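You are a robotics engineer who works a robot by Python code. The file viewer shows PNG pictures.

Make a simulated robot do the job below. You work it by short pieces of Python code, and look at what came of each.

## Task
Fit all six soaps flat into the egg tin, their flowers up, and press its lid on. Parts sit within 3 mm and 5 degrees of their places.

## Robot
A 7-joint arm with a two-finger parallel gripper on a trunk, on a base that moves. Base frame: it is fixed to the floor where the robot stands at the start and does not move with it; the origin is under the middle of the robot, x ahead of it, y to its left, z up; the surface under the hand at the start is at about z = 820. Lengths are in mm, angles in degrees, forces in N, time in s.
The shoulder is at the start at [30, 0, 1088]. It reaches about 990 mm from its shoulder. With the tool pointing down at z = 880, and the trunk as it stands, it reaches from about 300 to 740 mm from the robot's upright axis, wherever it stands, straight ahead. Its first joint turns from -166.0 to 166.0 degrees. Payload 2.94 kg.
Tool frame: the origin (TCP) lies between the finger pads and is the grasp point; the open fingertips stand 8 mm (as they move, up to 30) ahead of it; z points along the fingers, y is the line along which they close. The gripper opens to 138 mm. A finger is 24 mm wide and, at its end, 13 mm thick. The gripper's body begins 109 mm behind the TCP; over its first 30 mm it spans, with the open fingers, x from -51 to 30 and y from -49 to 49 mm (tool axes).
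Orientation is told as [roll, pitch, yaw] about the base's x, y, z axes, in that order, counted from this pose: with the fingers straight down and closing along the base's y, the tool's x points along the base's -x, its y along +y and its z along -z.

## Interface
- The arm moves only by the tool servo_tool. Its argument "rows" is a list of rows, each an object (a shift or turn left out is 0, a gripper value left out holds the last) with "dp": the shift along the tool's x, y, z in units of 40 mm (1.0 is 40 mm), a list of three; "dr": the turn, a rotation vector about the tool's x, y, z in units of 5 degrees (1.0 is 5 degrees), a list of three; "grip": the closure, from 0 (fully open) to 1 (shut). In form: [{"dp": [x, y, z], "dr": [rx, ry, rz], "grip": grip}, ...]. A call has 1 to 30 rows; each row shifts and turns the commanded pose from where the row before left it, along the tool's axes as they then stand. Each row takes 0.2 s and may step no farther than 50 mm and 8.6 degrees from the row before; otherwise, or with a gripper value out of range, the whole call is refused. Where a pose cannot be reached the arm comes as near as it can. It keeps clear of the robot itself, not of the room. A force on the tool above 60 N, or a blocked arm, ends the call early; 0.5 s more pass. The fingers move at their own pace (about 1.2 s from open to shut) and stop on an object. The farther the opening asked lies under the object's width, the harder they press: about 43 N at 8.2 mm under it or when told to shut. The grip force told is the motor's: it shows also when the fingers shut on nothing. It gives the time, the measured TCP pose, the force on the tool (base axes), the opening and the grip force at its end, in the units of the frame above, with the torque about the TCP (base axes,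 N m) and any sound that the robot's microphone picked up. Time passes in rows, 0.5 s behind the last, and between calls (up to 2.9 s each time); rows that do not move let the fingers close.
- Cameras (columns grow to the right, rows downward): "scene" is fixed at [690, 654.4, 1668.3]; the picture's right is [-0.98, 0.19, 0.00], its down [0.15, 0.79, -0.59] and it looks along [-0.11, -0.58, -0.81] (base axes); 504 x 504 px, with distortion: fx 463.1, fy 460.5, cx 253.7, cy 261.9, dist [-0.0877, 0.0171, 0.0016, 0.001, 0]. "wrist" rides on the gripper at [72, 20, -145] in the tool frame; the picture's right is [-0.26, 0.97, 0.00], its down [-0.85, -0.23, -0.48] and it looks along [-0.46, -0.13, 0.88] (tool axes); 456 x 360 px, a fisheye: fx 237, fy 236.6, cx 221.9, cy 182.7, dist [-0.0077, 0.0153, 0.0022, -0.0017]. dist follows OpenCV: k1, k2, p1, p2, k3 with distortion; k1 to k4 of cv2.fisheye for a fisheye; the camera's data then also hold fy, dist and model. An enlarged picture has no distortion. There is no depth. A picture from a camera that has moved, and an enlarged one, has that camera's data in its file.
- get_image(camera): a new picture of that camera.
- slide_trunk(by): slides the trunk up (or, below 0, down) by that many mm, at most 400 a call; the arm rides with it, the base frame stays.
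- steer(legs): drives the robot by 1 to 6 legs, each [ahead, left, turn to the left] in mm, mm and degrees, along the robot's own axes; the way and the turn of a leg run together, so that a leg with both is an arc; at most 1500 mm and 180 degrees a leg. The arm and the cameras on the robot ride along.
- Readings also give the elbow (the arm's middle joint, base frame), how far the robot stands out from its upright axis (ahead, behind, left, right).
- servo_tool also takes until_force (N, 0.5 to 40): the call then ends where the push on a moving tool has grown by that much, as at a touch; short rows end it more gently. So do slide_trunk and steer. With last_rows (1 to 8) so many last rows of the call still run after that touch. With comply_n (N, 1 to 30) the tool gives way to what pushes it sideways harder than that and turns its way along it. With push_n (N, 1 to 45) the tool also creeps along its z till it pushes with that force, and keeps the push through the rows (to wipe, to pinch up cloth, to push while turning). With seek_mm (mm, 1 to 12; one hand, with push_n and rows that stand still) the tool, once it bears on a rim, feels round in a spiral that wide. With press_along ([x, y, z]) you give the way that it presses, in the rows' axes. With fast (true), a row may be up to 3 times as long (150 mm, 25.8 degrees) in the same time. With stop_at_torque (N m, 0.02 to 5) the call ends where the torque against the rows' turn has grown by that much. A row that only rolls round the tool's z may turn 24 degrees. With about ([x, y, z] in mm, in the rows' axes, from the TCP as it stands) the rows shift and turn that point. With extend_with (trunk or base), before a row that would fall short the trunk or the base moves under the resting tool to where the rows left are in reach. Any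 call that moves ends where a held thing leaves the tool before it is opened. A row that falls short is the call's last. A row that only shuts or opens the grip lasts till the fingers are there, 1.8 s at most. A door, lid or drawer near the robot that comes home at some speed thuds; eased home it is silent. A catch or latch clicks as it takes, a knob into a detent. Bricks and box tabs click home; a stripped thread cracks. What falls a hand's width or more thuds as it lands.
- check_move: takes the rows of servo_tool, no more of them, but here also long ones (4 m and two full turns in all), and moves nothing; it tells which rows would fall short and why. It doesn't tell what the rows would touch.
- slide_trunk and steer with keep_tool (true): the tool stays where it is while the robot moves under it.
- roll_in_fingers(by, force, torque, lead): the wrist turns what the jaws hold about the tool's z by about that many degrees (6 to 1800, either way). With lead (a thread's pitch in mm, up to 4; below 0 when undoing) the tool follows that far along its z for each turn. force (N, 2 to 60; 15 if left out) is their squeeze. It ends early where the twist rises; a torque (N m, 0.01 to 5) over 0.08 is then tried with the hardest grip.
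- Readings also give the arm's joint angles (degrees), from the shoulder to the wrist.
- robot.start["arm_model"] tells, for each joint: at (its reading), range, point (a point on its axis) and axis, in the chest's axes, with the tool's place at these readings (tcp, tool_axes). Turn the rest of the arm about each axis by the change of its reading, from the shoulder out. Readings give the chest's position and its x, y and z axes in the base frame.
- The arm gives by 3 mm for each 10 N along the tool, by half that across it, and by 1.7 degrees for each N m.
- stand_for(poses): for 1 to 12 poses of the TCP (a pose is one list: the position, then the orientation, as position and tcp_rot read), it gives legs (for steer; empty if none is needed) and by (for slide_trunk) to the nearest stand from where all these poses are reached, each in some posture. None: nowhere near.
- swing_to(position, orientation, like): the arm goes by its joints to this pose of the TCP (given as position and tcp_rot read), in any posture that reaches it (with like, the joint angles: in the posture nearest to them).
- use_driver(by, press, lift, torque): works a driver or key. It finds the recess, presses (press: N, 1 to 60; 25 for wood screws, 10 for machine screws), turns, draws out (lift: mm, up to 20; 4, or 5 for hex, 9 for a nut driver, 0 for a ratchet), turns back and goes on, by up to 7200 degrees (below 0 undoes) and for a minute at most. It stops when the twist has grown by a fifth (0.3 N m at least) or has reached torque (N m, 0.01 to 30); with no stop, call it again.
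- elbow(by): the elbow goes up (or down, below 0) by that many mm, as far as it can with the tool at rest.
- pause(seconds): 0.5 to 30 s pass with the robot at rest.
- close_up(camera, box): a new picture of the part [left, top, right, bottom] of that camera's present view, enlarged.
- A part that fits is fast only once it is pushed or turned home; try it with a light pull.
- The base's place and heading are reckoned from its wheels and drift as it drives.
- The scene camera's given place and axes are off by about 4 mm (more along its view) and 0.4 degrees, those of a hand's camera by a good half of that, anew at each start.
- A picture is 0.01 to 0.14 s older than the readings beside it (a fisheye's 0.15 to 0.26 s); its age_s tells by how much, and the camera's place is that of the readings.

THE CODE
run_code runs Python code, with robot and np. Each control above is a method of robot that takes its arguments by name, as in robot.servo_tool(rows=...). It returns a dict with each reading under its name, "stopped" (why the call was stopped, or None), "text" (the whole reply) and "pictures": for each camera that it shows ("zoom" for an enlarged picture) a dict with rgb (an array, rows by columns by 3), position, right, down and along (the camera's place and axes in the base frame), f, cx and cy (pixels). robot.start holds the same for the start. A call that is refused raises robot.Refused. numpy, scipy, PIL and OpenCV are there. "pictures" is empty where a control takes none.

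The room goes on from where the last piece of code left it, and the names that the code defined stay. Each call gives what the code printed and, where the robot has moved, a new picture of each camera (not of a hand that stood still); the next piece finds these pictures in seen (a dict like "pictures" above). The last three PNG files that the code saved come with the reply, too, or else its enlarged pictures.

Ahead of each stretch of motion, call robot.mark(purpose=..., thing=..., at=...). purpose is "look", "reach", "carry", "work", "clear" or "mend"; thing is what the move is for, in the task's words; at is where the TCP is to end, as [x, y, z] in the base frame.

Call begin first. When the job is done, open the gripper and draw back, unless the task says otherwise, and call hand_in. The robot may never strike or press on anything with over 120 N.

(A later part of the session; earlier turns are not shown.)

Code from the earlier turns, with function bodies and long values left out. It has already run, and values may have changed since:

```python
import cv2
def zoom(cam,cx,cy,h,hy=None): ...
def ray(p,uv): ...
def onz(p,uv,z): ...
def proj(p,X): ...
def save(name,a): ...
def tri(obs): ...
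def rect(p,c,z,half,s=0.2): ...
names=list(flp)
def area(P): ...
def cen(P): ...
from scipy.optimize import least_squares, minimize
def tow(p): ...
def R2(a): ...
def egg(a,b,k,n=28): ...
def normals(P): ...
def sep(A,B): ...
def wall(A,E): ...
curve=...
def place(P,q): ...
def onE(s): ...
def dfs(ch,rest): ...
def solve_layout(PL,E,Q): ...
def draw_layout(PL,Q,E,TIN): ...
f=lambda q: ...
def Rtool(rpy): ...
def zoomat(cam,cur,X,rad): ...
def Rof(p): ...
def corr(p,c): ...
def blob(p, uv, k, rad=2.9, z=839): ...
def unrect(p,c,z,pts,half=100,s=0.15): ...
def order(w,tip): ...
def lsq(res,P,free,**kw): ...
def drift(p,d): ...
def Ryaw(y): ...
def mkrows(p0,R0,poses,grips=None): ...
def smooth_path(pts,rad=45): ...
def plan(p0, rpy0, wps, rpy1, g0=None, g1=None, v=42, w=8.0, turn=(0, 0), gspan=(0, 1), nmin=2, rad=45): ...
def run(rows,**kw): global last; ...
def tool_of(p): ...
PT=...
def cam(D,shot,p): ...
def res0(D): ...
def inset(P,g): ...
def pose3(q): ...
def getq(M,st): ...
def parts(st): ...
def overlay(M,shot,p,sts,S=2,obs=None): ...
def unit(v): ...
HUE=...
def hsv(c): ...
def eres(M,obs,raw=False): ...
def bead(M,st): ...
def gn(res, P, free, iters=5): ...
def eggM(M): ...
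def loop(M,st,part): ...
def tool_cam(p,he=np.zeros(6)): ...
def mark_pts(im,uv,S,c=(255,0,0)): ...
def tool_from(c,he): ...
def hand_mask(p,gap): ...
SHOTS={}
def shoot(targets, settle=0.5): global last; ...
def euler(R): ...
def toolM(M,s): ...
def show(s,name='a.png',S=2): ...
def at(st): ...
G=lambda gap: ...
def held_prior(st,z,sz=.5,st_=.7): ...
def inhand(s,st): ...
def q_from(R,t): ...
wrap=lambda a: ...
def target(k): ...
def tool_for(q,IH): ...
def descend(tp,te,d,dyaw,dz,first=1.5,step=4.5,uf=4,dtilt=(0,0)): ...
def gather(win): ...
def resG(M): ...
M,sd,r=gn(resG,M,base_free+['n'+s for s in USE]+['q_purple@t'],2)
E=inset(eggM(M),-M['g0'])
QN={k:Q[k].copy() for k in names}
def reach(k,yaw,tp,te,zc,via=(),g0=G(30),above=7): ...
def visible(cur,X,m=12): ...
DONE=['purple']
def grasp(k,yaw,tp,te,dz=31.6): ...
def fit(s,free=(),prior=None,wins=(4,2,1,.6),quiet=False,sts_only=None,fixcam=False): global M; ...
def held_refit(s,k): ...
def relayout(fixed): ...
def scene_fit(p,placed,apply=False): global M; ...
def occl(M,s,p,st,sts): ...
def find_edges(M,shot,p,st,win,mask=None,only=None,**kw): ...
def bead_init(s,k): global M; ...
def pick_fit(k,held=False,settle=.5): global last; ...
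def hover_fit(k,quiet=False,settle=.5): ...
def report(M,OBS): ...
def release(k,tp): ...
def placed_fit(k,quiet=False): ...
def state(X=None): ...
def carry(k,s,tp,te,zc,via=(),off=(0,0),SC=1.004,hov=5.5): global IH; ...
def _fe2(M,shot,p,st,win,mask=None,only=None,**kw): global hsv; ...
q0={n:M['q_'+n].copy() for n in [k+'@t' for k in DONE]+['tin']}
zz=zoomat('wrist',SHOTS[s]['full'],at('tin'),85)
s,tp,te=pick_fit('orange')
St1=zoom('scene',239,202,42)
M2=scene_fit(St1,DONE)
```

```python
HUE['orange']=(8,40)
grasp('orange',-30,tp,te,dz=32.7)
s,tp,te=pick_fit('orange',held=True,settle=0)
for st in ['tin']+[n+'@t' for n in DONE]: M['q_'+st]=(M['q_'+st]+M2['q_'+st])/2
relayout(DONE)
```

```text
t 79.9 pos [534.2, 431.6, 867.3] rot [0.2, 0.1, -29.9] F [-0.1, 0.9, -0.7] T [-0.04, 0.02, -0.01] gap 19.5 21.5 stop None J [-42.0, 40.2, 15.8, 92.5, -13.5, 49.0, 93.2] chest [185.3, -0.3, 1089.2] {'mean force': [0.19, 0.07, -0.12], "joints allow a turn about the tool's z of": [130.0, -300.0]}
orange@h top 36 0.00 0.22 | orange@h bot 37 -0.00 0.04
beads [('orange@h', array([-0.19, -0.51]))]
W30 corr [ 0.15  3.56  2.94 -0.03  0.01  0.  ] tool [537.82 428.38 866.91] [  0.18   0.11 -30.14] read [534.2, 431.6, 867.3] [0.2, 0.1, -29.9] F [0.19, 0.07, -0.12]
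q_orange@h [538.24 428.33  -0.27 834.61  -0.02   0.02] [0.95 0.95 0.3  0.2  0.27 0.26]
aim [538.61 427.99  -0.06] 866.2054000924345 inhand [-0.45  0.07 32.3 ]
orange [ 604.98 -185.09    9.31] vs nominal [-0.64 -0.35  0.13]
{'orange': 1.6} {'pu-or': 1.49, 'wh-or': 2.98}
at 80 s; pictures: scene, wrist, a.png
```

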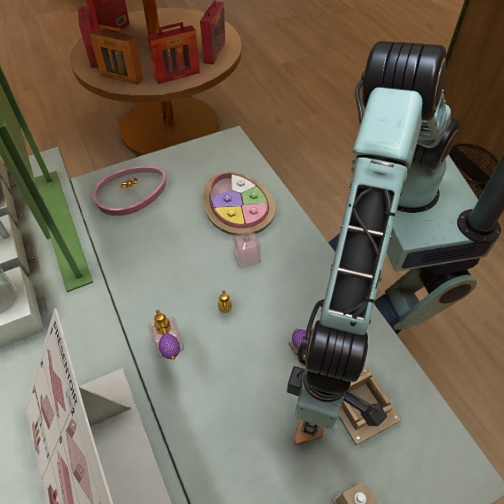

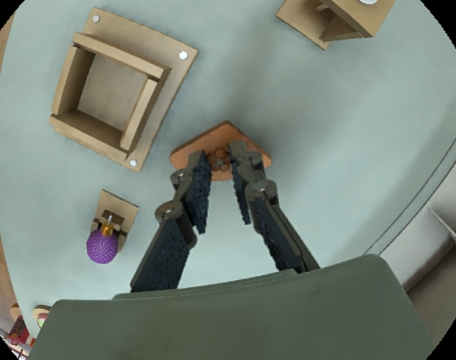

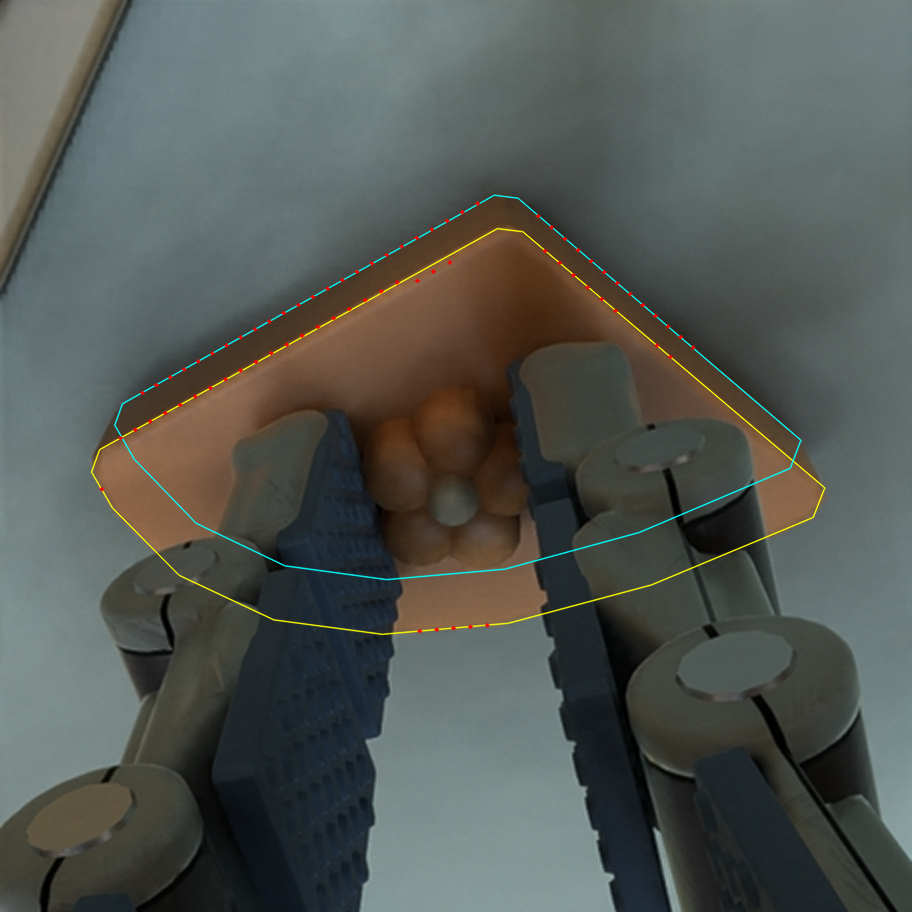

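```python
TINQ=M['q_tin'].copy(); TG=target('orange')+[-0.4,0,0]
carry('orange',s,tp,te,978,off=(-3.2,0),hov=7.5,SC=1.005)
s,tp,te=hover_fit('orange'); print(M['q_orange@h'][:3]-TG)
```

```text
to [ 601.67 -188.18  898.79] [  0.18   0.11 -20.56]
21 every row is in reach
t 84.6 pos [599.6, -185.0, 900.0] rot [0.0, -0.1, -20.5] F [0.4, 0.6, -0.2] T [0.0, -0.01, 0.01] gap 19.5 20.9 stop None J [21.7, 22.2, -4.8, 115.7, 2.7, 42.1, -7.5] chest [185.3, -0.2, 1089.1] {"joints allow a turn about the tool's z of": [230.0, -220.0]}
orange@h top 117 0.03 0.08 | orange@h bot 127 -0.00 0.09 | tin ti 230 -0.02 0.18 | tin to 385 -0.08 0.27 | tin tf 4 0.03 0.06 | nest no 374 0.02 0.09 | purple@t top 215 0.04 0.13 | white@t top 202 -0.02 0.12 | purple@t bot 14 0.34 0.01 | yellow@t top 193 0.02 0.07 | pink@t top 247 0.03 0.07 | green@t top 248 0.03 0.23 | white@t bot 22 -1.07 0.42
beads [('orange@h', array([ 0.07, -0.11])), ('purple@t', array([0.24, 0.19])), ('yellow@t', array([-0.07,  0.39])), ('pink@t', array([0.15, 0.07])), ('green@t', array([0.21, 0.45])), ('white@t', array([-0.06,  0.21]))]
W31 corr [ 1.83 -0.1   0.03 -0.32  0.16  0.01] tool [ 601.17 -185.75  901.49] [ -0.09  -0.27 -20.66] read [599.7, -184.9, 900.2] [0.0, -0.1, -20.5] F [-0.02, 0.0, -0.7]
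q_orange@h [ 601.59 -186.      9.41  869.14   -0.26   -0.6 ] [0.13 0.11 0.16 0.24 0.3  0.27]
q_purple@t [ 598.9 -131.9    5.7] [0.07 0.07 0.09]
q_yellow@t [ 596.9   -83.37 -105.1 ] [0.09 0.07 0.12]
q_pink@t [543.59 -80.4   15.07] [0.07 0.07 0.09]
q_green@t [ 534.19 -130.27  161.64] [0.06 0.09 0.09]
q_white@t [ 557.66 -179.42   32.81] [0.08 0.07 0.09]
q_tin [ 574.96 -135.22  -74.32] [0.04 0.04 0.06]
moved {'purple@t': [0.09, 0.36, -0.23], 'yellow@t': [0.11, 0.34, -0.08], 'pink@t': [-0.27, 0.22, -0.05], 'green@t': [0.39, -0.02, 0.18], 'white@t': [0.13, 0.15, 0.0], 'tin': [-0.08, 0.08, 0.42]}
ERR [-3.68 -1.22 -0.32] bottom over rim 10.14 over floor 26.48 tilt [-0.26 -0.6 ] inhand [-0.33 -0.04 32.35] wall gap -0.4 {'purple': 1.95, 'yellow': 40.94, 'pink': 59.31, 'green': 27.66, 'white': -0.42}
[-2.99 -0.92  0.1 ]
at 85 s; pictures: scene, wrist, a.png
```

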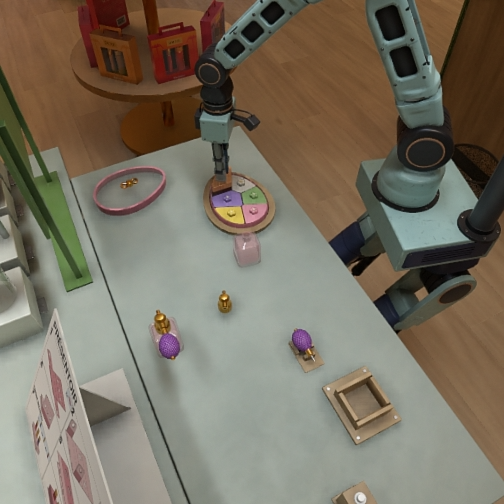

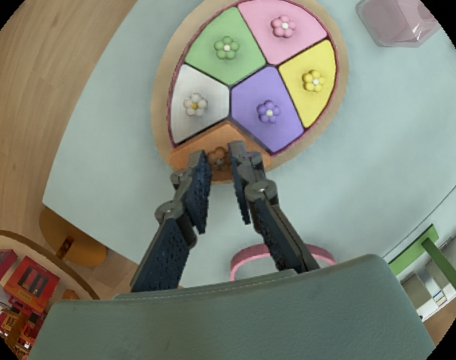

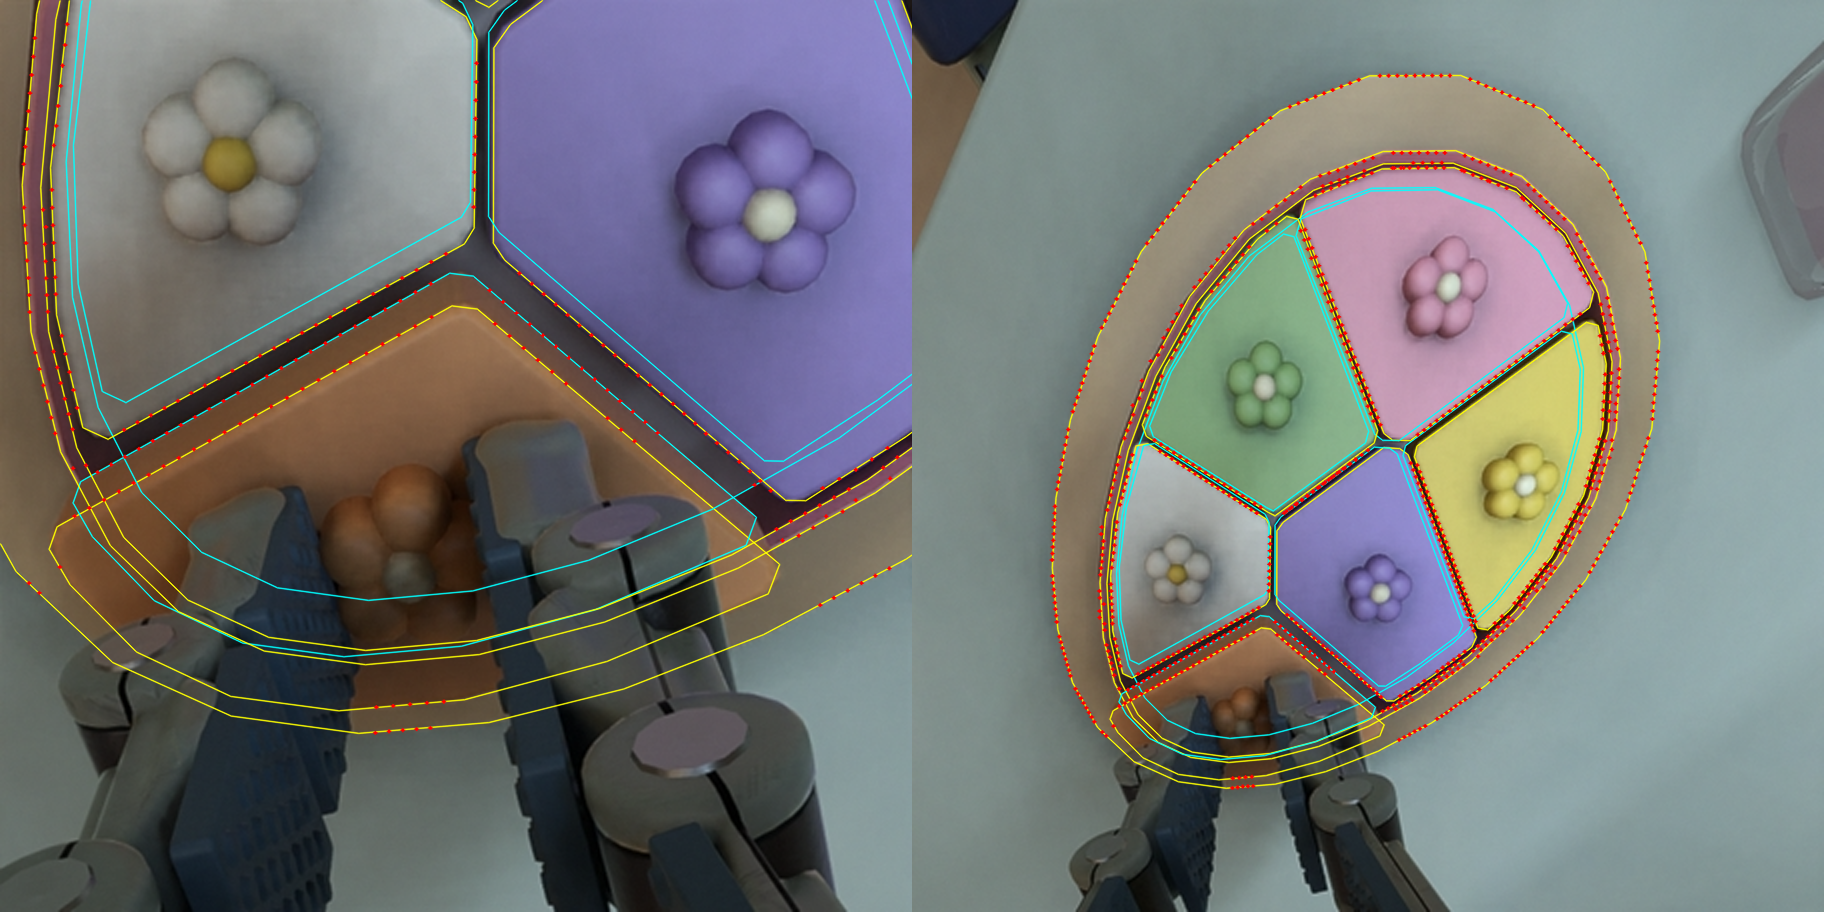

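```python
M['q_tin']=(M['q_tin']+TINQ)/2; TINQ=M['q_tin'].copy(); relayout(DONE); TG=target('orange')+[-0.4,0,0]
e=M['q_orange@h'][:3]-TG; print(e)
descend(tp,te,-e[:2],-e[2],7.5,first=4,uf=3)
s,tp,te=hover_fit('orange'); print(M['q_orange@h'][:3]-TG)
```

```text
orange [ 604.93 -184.85    9.22] vs nominal [-0.77 -0.51 -0.18]
{'orange': 1.71} {'pu-or': 1.63, 'wh-or': 2.81}
[-2.94 -1.15  0.19]
t 86.0 pos [601.6, -182.1, 891.8] rot [0.0, -0.1, -20.5] F [-0.2, 0.0, 0.0] T [0.0, 0.03, 0.01] gap 19.5 21.0 stop None J [21.3, 23.2, -4.7, 115.6, 2.8, 41.2, -7.0] chest [185.3, -0.3, 1089.1] {"joints allow a turn about the tool's z of": [230.0, -220.0]}
orange@h top 118 0.02 0.06 | orange@h bot 98 -0.01 0.06 | tin ti 256 -0.01 0.26 | tin to 382 -0.12 0.29 | tin tf 5 -0.13 0.32 | nest no 368 0.03 0.08 | purple@t top 196 0.05 0.11 | white@t top 203 -0.02 0.09 | purple@t bot 16 0.41 0.03 | yellow@t top 193 0.02 0.06 | pink@t top 240 0.02 0.07 | green@t top 239 0.02 0.17 | white@t bot 5 -1.28 0.03
beads [('orange@h', array([-0.01, -0.18])), ('purple@t', array([0.26, 0.21])), ('yellow@t', array([-0.06,  0.42])), ('pink@t', array([0.1 , 0.04])), ('green@t', array([0.22, 0.44])), ('white@t', array([-0.03,  0.12]))]
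W32 corr [ 1.4   0.23 -0.16 -0.29  0.07  0.01] tool [ 604.5  -183.49  894.09] [ -0.04  -0.26 -20.67] read [602.6, -183.6, 894.3] [0.0, -0.1, -20.5] F [-0.16, 0.12, -0.36]
q_orange@h [ 604.89 -183.72    9.31  861.82   -0.33   -0.62] [0.12 0.12 0.18 0.25 0.38 0.27]
q_purple@t [ 598.92 -131.94    5.75] [0.07 0.07 0.09]
q_yellow@t [ 596.92  -83.4  -105.12] [0.09 0.08 0.12]
q_pink@t [543.54 -80.44  15.14] [0.07 0.07 0.09]
q_green@t [ 534.15 -130.3   161.59] [0.06 0.09 0.09]
q_white@t [ 557.49 -179.37   32.8 ] [0.08 0.07 0.09]
q_tin [ 575.   -135.24  -74.36] [0.04 0.04 0.06]
moved {'purple@t': [0.03, -0.04, 0.05], 'yellow@t': [0.02, -0.04, -0.01], 'pink@t': [-0.05, -0.04, 0.07], 'green@t': [-0.04, -0.03, -0.05], 'white@t': [-0.17, 0.05, -0.0], 'tin': [0.0, 0.02, 0.17]}
ERR [-0.2   1.02 -0.08] bottom over rim 2.83 over floor 19.17 tilt [-0.33 -0.62] inhand [-0.3  -0.06 32.27] wall gap 2.09 {'purple': 0.48, 'yellow': 38.27, 'pink': 58.42, 'green': 28.53, 'white': 2.78}
[0.36 1.13 0.09]
at 86 s; pictures: scene, wrist, a.png
```

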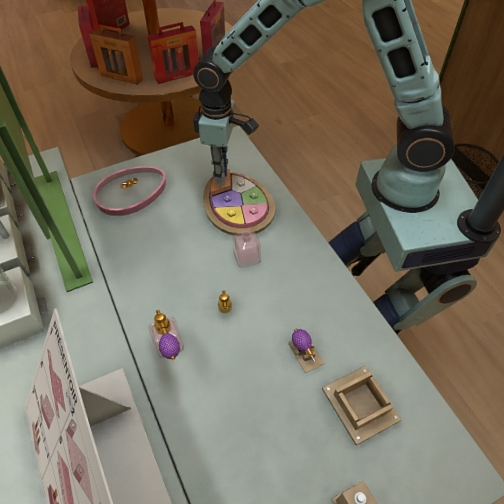

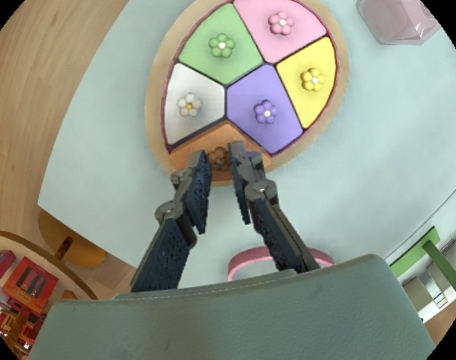

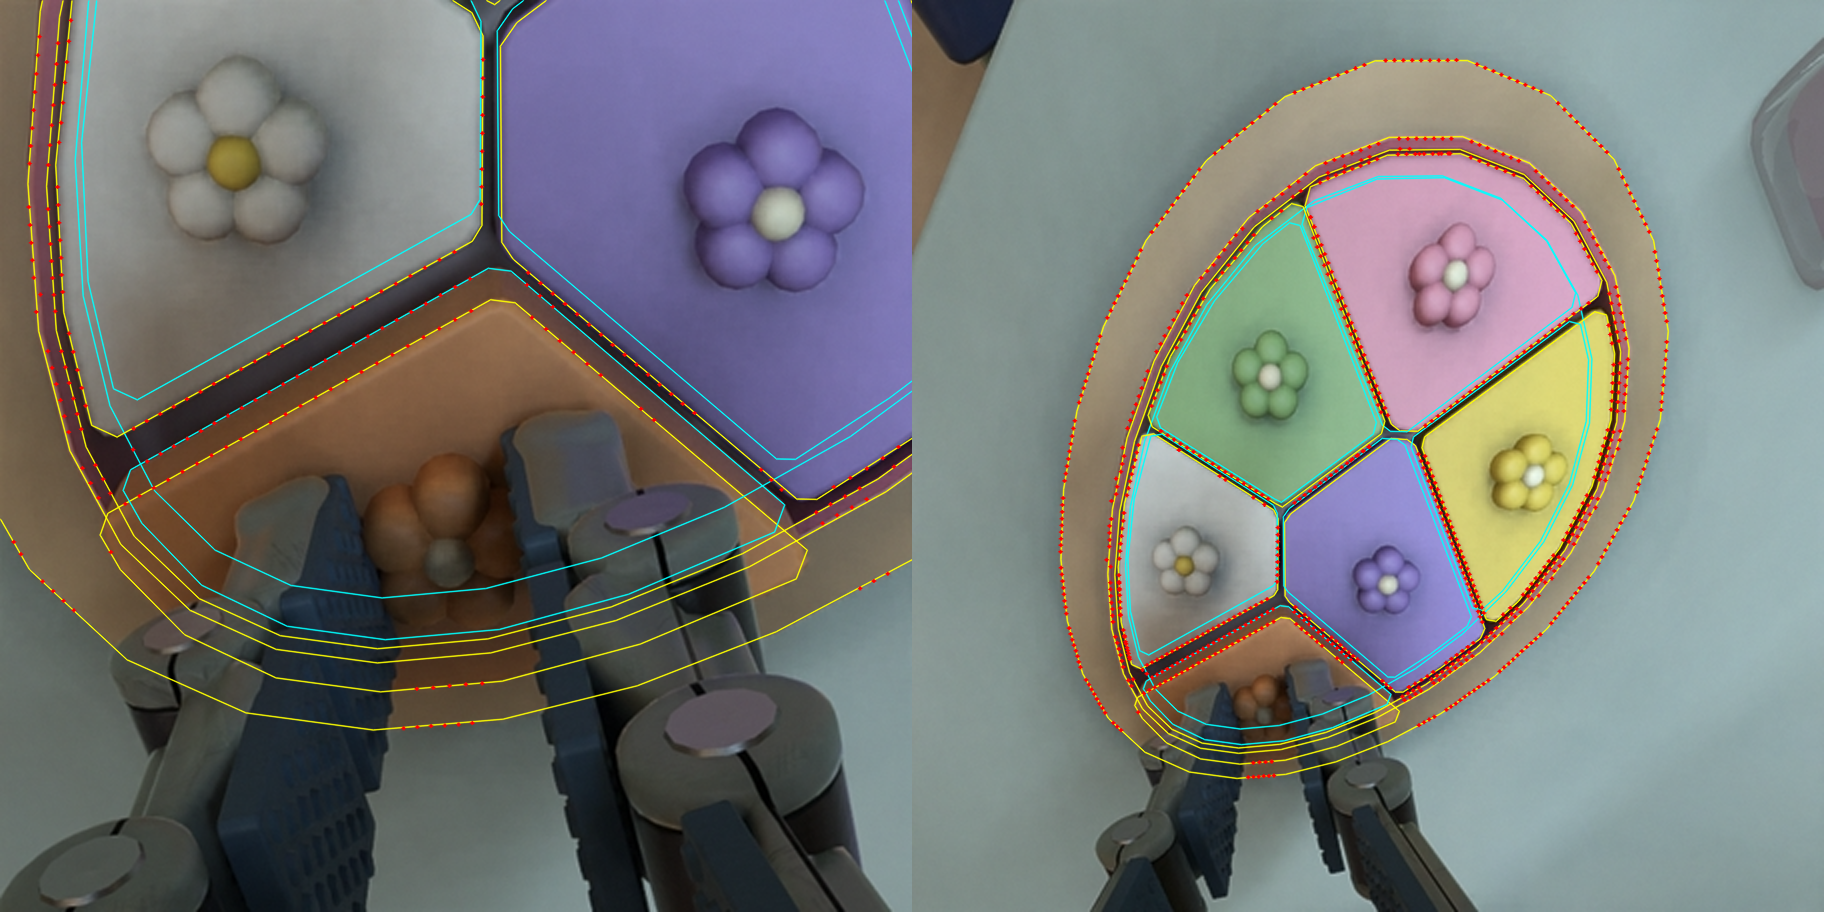

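```python
descend(tp,te,[-0.35,-0.9],0,17,first=1.2,uf=3)
s,tp,te=hover_fit('orange'); print(M['q_orange@h'][:3]-TG)
```

```text
t 87.9 pos [601.8, -183.6, 874.3] rot [0.0, -0.1, -20.5] F [-0.8, -0.5, -0.3] T [0.04, -0.01, -0.01] gap 19.5 20.7 stop None J [21.5, 25.4, -4.5, 116.1, 3.1, 38.6, -7.4] chest [185.3, -0.2, 1089.1] {"joints allow a turn about the tool's z of": [230.0, -220.0]}
orange@h top 119 0.01 0.09 | tin ti 271 -0.01 0.21 | tin to 387 -0.16 0.23 | nest no 358 0.03 0.09 | purple@t top 167 0.05 0.12 | white@t top 202 0.01 0.12 | purple@t bot 10 0.45 0.03 | yellow@t top 195 0.02 0.06 | pink@t top 237 0.02 0.06 | green@t top 251 0.03 0.23 | white@t bot 18 -1.20 0.03
beads [('orange@h', array([-0.07, -0.11])), ('purple@t', array([0.35, 0.32])), ('yellow@t', array([-0.04,  0.51])), ('pink@t', array([0.17, 0.09])), ('green@t', array([0.22, 0.45])), ('white@t', array([-0.04,  0.34]))]
W33 corr [ 0.9   0.05 -0.22 -0.38  0.14  0.05] tool [ 604.09 -183.95  875.69] [  0.03  -0.38 -20.69] read [601.9, -183.8, 874.4] [0.0, -0.1, -20.5] F [0.16, -0.16, -0.18]
q_orange@h [ 604.64 -184.2     9.31  843.39   -0.15   -0.64] [0.12 0.12 0.24 0.26 0.43 0.39]
q_purple@t [ 598.89 -131.91    5.81] [0.07 0.07 0.1 ]
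q_yellow@t [ 596.88  -83.38 -105.15] [0.09 0.08 0.12]
q_pink@t [543.48 -80.41  15.09] [0.07 0.07 0.09]
q_green@t [ 534.03 -130.25  161.55] [0.06 0.09 0.09]
q_white@t [ 557.54 -179.44   32.79] [0.08 0.07 0.1 ]
q_tin [ 574.9  -135.16  -74.43] [0.04 0.04 0.06]
moved {'purple@t': [-0.03, 0.03, 0.06], 'yellow@t': [-0.04, 0.03, -0.03], 'pink@t': [-0.07, 0.03, -0.05], 'green@t': [-0.12, 0.05, -0.04], 'white@t': [0.05, -0.07, -0.01], 'tin': [-0.11, 0.08, -0.07]}
ERR [-0.28  0.5  -0.02] bottom over rim -15.60 over floor 0.74 tilt [-0.15 -0.64] inhand [-0.38 -0.05 32.3 ] wall gap 2.13 {'purple': 0.9, 'yellow': 38.77, 'pink': 58.81, 'green': 28.79, 'white': 2.53}
[0.11 0.65 0.09]
at 88 s; pictures: scene, wrist, a.png
```

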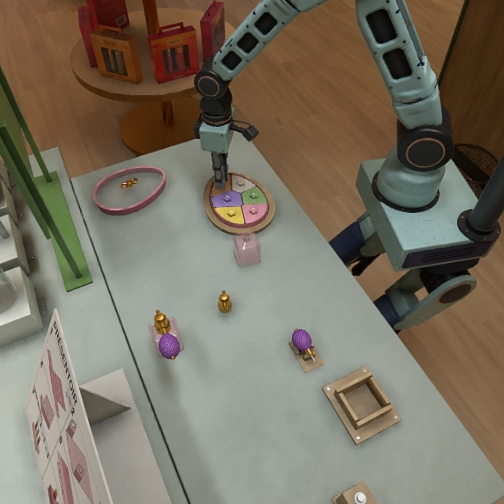

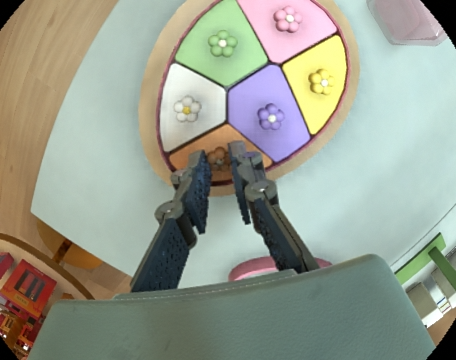

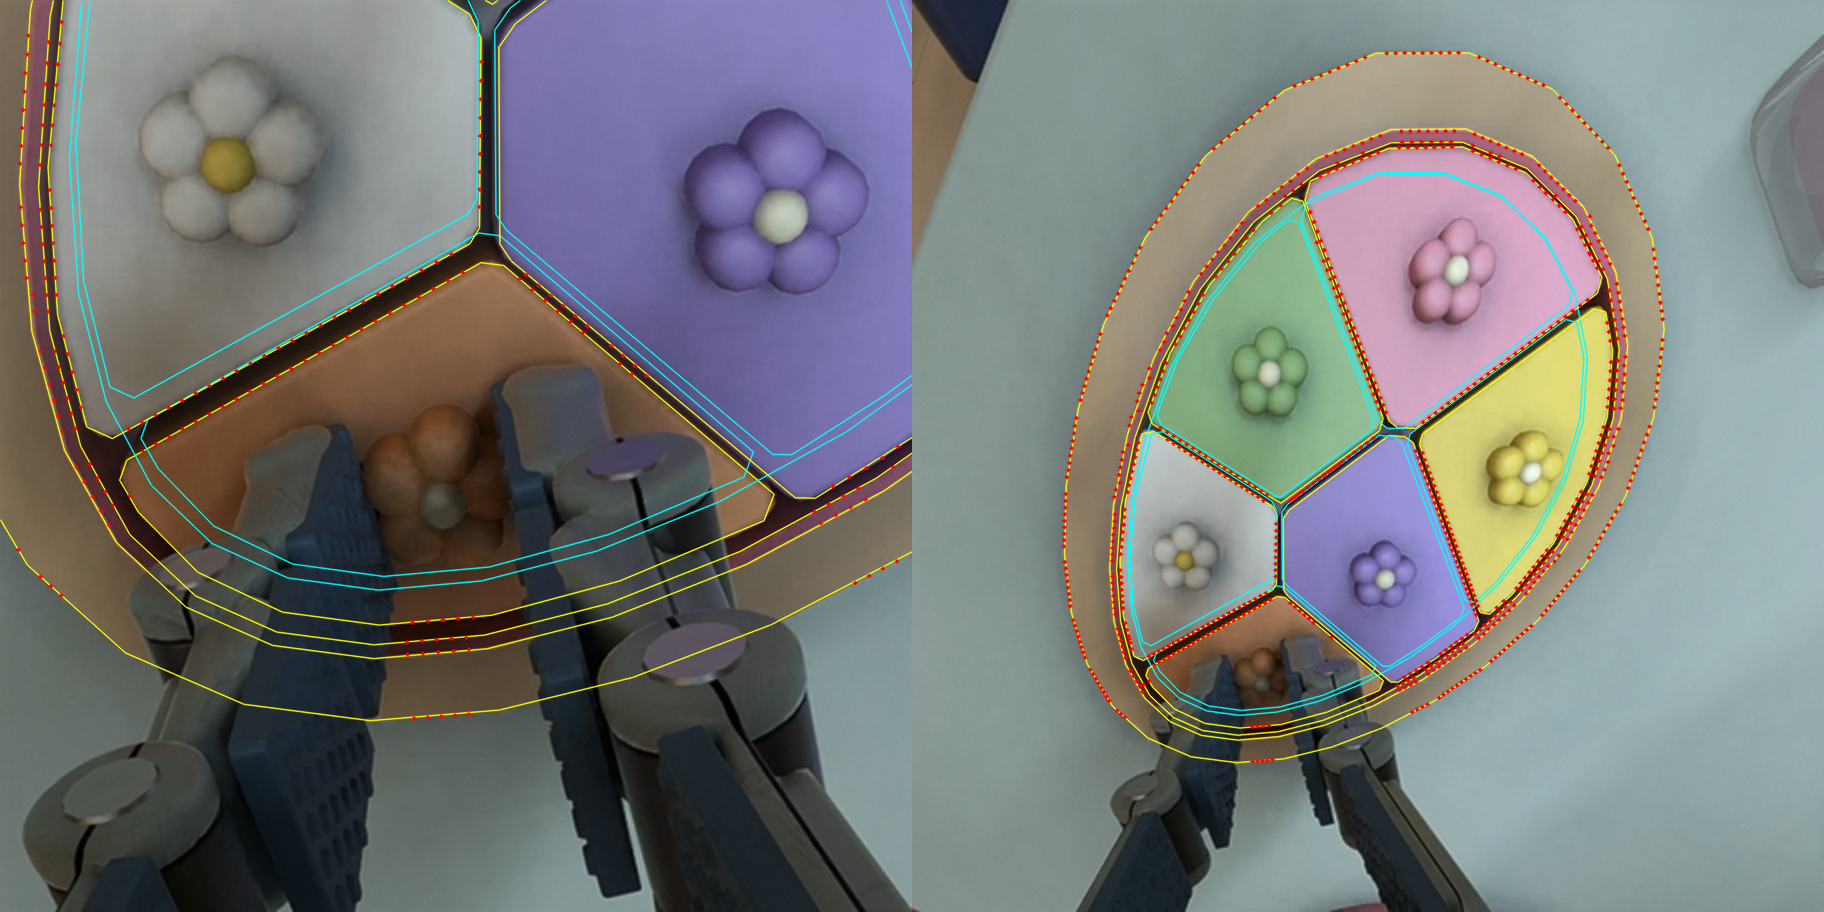

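```python
descend(tp,te,[0.5,-0.7],0,1.0,first=.5,step=.5,uf=2.5)
release('orange',tp)
s,tp,te=placed_fit('orange')
```

```text
t 88.9 pos [603.1, -184.5, 875.7] rot [0.0, -0.1, -20.5] F [0.6, -0.1, -1.4] T [-0.01, -0.01, -0.01] gap 19.5 21.0 stop None J [21.7, 25.6, -4.5, 115.8, 3.1, 38.7, -7.5] chest [185.4, -0.4, 1089.1] {"joints allow a turn about the tool's z of": [230.0, -220.0]}
t 90.1 pos [603.0, -184.5, 875.7] rot [0.0, -0.1, -20.5] F [0.0, 0.7, 0.1] T [0.0, 0.0, -0.01] gap 29.3 0.1 stop None J [21.7, 25.6, -4.5, 115.8, 3.1, 38.6, -7.5] chest [185.3, -0.3, 1089.1] {'mean force': [0.03, -0.23, -0.14], "joints allow a turn about the tool's z of": [230.0, -220.0]}
orange@t top 112 0.00 0.43 | tin ti 285 -0.04 0.13 | tin to 369 -0.14 0.25 | tin tf 2 -0.01 0.00 | nest no 352 0.03 0.09 | purple@t top 166 0.03 0.13 | white@t top 204 -0.01 0.10 | purple@t bot 15 0.43 0.03 | yellow@t top 194 0.02 0.07 | pink@t top 235 0.02 0.06 | green@t top 243 0.02 0.18 | white@t bot 18 -1.10 0.03
beads [('purple@t', array([0.29, 0.24])), ('yellow@t', array([-0.04,  0.46])), ('pink@t', array([0.15, 0.07])), ('green@t', array([0.2 , 0.46])), ('white@t', array([-0.05,  0.25]))]
W34 corr [ 0.56  0.33  0.06 -0.35  0.13  0.06] tool [ 605.23 -185.42  875.63] [ -0.    -0.33 -20.72] read [603.0, -184.5, 875.7] [0.0, -0.1, -20.5] F [0.03, -0.23, -0.14]
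q_purple@t [ 598.91 -131.89    5.82] [0.07 0.07 0.1 ]
q_yellow@t [ 596.92  -83.37 -105.14] [0.09 0.08 0.12]
q_pink@t [543.54 -80.38  15.06] [0.08 0.07 0.09]
q_green@t [ 534.06 -130.23  161.52] [0.06 0.09 0.09]
q_white@t [ 557.49 -179.38   32.76] [0.08 0.07 0.09]
q_orange@t [ 604.76 -185.84    9.22] [0.11 0.12 0.24]
q_tin [ 574.93 -135.12  -74.47] [0.04 0.04 0.06]
moved {'purple@t': [0.02, 0.02, 0.01], 'yellow@t': [0.04, 0.0, 0.01], 'pink@t': [0.06, 0.04, -0.03], 'green@t': [0.03, 0.03, -0.03], 'white@t': [-0.05, 0.07, -0.03], 'orange@t': [0.12, -1.64, -0.08], 'tin': [0.03, 0.04, -0.04]} inhand [ 0.48 -0.56 32.97]
purple [ 598.91 -131.89    5.82] off nominal [0.22 0.99 0.44] wall 0.84
yellow [ 596.92  -83.37 -105.14] off nominal [-0.12  0.43  0.27] wall 1.0
pink [543.54 -80.38  15.06] off nominal [-0.91  0.91 -0.07] wall 0.13
green [ 534.06 -130.23  161.52] off nominal [-0.96  1.43 -1.07] wall 0.56
white [ 557.49 -179.38   32.76] off nominal [-1.75  1.12 -1.05] wall 0.62
orange [ 604.76 -185.84    9.22] off nominal [-0.86 -0.55 -0.23] wall 0.56
at 90 s; pictures: scene, wrist, a.png
```

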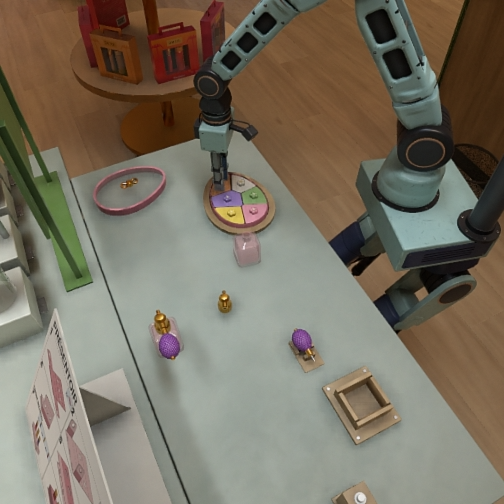

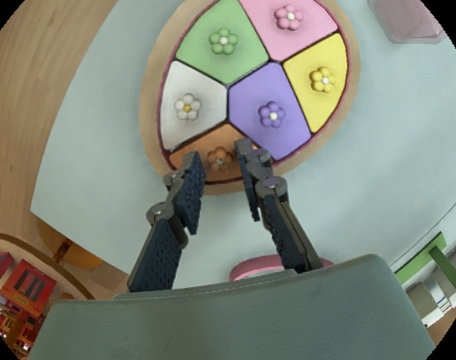

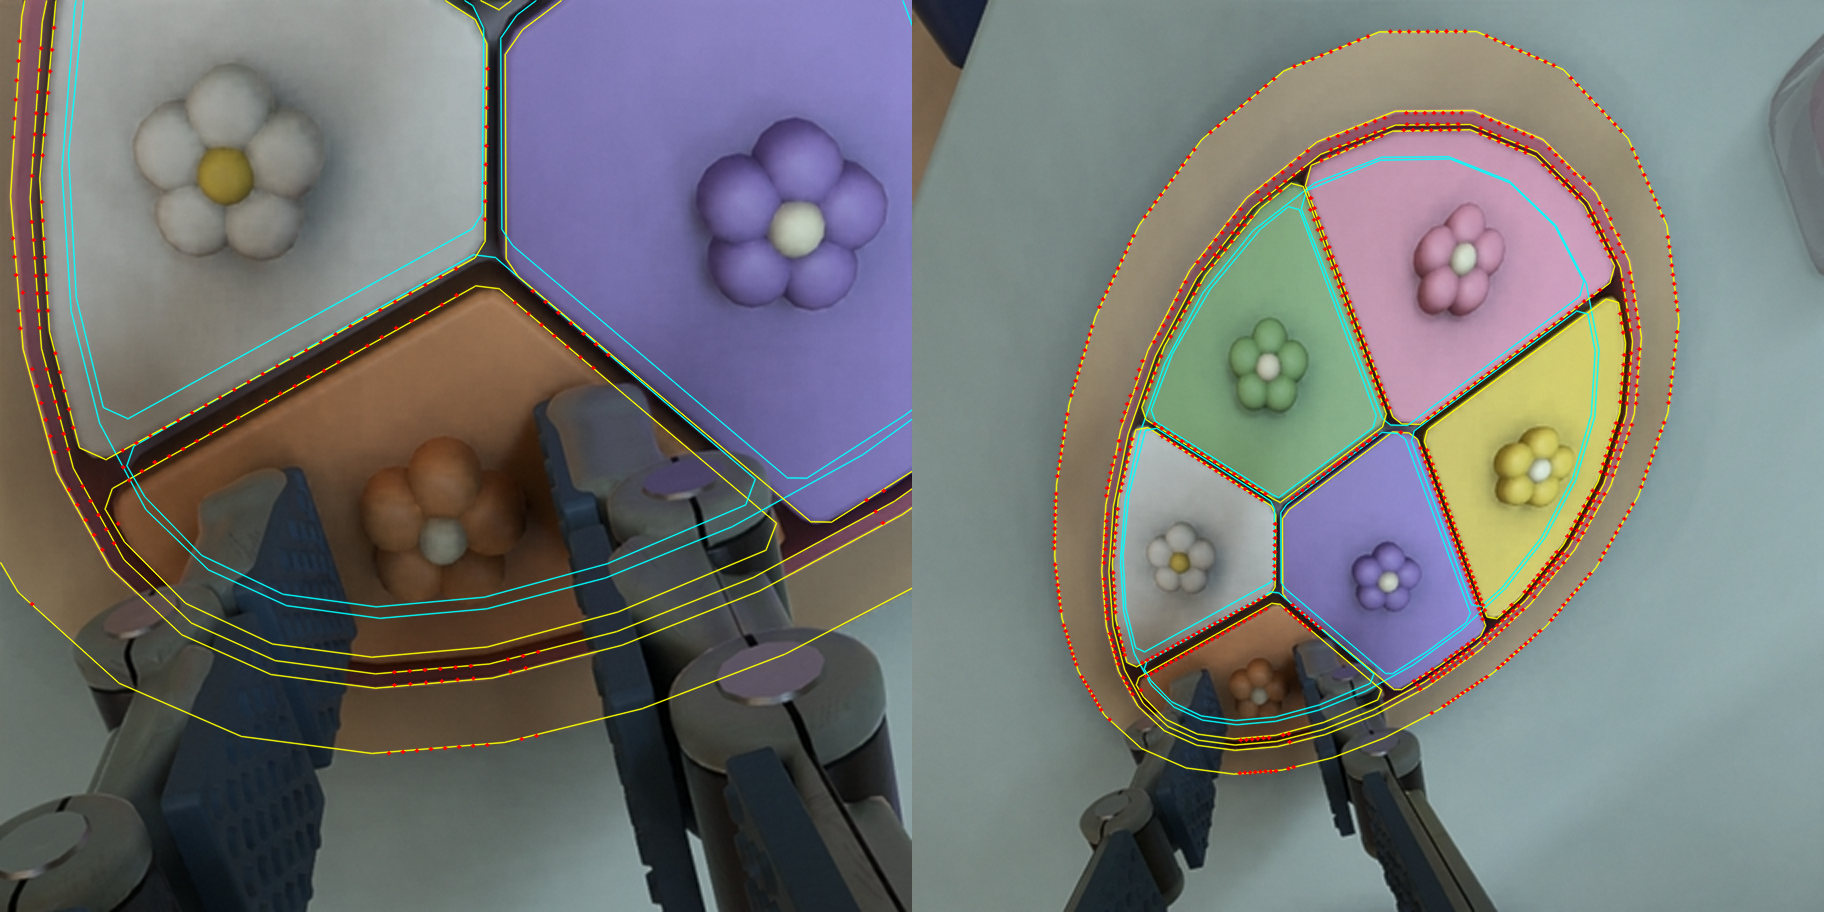

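```python
M['q_orange@t']=np.array([605.6,-185.5,9.3])
q0={n:M['q_'+n].copy() for n in [k+'@t' for k in DONE]+['tin']}
tp,te=fit(s,['q_'+n for n in q0],lambda M:np.concatenate([(M['q_'+n]-q0[n])/1. for n in q0]),wins=(.6,.5),quiet=True); state()
# even-gap layout: equal joints, equal wall gap, curved corners on the rim's corners
Ps={k:place(M['P'+k],QN[k]) for k in names}; pairs=[]
for i,a_ in enumerate(names):
    for b_ in names[:i]:
        na,da=normals(Ps[a_]); nb,db=normals(Ps[b_]); La=np.linalg.norm(np.roll(Ps[a_],-1,0)-Ps[a_],axis=1); Lb=np.linalg.norm(np.roll(Ps[b_],-1,0)-Ps[b_],axis=1)
        for u in range(len(na)):
            for v in range(len(nb)):
                if La[u]>15 and Lb[v]>15 and na[u]@nb[v]<-.995 and abs(da[u]+db[v])<4 and sep(Ps[a_],Ps[b_])<3: pairs.append((a_,u,b_,v))
vm=[(k,i,np.argmin(np.linalg.norm(inset(E,1.3)-Ps[k][i],axis=1))) for k in names for i in curve[k][1:-1]]
def rr(x):
    P={k:place(M['P'+k],x[3*i:3*i+3]) for i,k in enumerate(names)}; o=[]
    for a_,u,b_,v in pairs:
        n,d=normals(P[a_]); o.append((P[b_][[v,(v+1)%len(P[b_])]]@n[u]-d[u]-x[18])/.15)
    for k in names:
        C=P[k][curve[k]]; o.append((wall((C[1:]+C[:-1])/2,E)-x[19])/.2)
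    Ei=inset(E,x[19]); o+=[(P[k][i]-Ei[j])/.7 for k,i,j in vm]
    return np.concatenate(o)
so=least_squares(rr,np.r_[np.concatenate([QN[k] for k in names]),1.3,1.3]); print(len(pairs),so.x[18:],np.sqrt(np.mean(so.fun**2)))
for i,k in enumerate(names): print(k,so.x[3*i:3*i+3]-QN[k]); QN[k]=so.x[3*i:3*i+3]
state()
```

```text
purple [ 598.92 -131.92    5.81] off nominal [0.23 0.97 0.45] wall 0.83
yellow [ 596.93  -83.4  -105.16] off nominal [-0.11  0.41  0.26] wall 1.02
pink [543.54 -80.39  15.06] off nominal [-0.9   0.88 -0.06] wall 0.15
green [ 534.08 -130.25  161.54] off nominal [-0.94  1.4  -1.04] wall 0.58
white [ 557.49 -179.4    32.76] off nominal [-1.73  1.1  -1.04] wall 0.62
orange [ 605.79 -185.64    9.35] off nominal [ 0.18 -0.34 -0.09] wall 0.96
9 [1.27 1.58] 2.9731942697807003
purple [0.52 0.04 1.71]
green [-0.06  0.51  1.25]
pink [-0.6   0.5   2.44]
yellow [ 0.58 -0.35  1.48]
white [-0.06 -0.01  0.86]
orange [ 0.06 -0.47  0.52]
purple [ 598.92 -131.92    5.81] off nominal [ 0.06  1.46 -1.26] wall 0.83
yellow [ 596.93  -83.4  -105.16] off nominal [ 0.07  1.07 -1.23] wall 1.02
pink [543.54 -80.39  15.06] off nominal [-1.23  0.17 -2.5 ] wall 0.15
green [ 534.08 -130.25  161.54] off nominal [-1.41  1.2  -2.29] wall 0.58
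white [ 557.49 -179.4    32.76] off nominal [-1.7   1.04 -1.9 ] wall 0.62
orange [ 605.79 -185.64    9.35] off nominal [ 0.62 -0.16 -0.61] wall 0.96
at 90 s; pictures: none, as the robot has not moved
```

```python
so=least_squares(rr,so.x,loss='cauchy'); print(so.x[18:],np.median(np.abs(so.fun)),np.sort(np.abs(so.fun))[-5:])
for i,k in enumerate(names): QN[k]=so.x[3*i:3*i+3]
state()
KN,e=tri([(cam(M,s_,p),uv) for s_,p,uv,k in PT if k=='knob']); print(KN,e,getq(M,'lid'))
pl=[p for _,p,sts in SHOTS['W3']['V'] if sts==['lid']][0]; pl2=[p for _,p,sts in SHOTS['W22']['V'] if sts==['lid']][0]
Sl=zoom('scene',129,184,16)
ims=[]
for sh,p in(('W3',pl),('W22',pl2),('S',Sl)):
    c=cam(M,sh,p); im=cv2.resize(p['rgb'],None,fx=2,fy=2,interpolation=cv2.INTER_CUBIC)
    mark_pts(im,proj(c,[[KN[0],KN[1],z] for z in(KN[2],KN[2]-5,KN[2]-10,KN[2]-15,getq(M,'lid')[3])]),2,(0,0,255)); ims.append(im[:912,:912])
save('a.png',np.hstack(ims[:2])); save('b.png',ims[2])
```

```text
[1.86 1.3 ] 0.3781105628778437 [ 1.98  2.24  9.18 41.09 41.88]
purple [ 598.92 -131.92    5.81] off nominal [0.05 0.55 0.  ] wall 0.83
yellow [ 596.93  -83.4  -105.16] off nominal [ 0.06  0.12 -0.17] wall 1.02
pink [543.54 -80.39  15.06] off nominal [-0.56  0.84  0.16] wall 0.15
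green [ 534.08 -130.25  161.54] off nominal [-0.93  1.75 -0.75] wall 0.58
white [ 557.49 -179.4    32.76] off nominal [-1.93  1.42 -1.27] wall 0.62
orange [ 605.79 -185.64    9.35] off nominal [ 0.11 -0.23 -0.32] wall 0.96
[ 832.16 -228.93  856.14] [np.float64(1.465652733010484), np.float64(0.9528911857838549), np.float64(0.984723492702864), np.float64(0.41426790710399336)] [ 832.41 -228.85  203.4   839.53    0.      0.  ]
at 90 s; pictures: a.png, b.png
```

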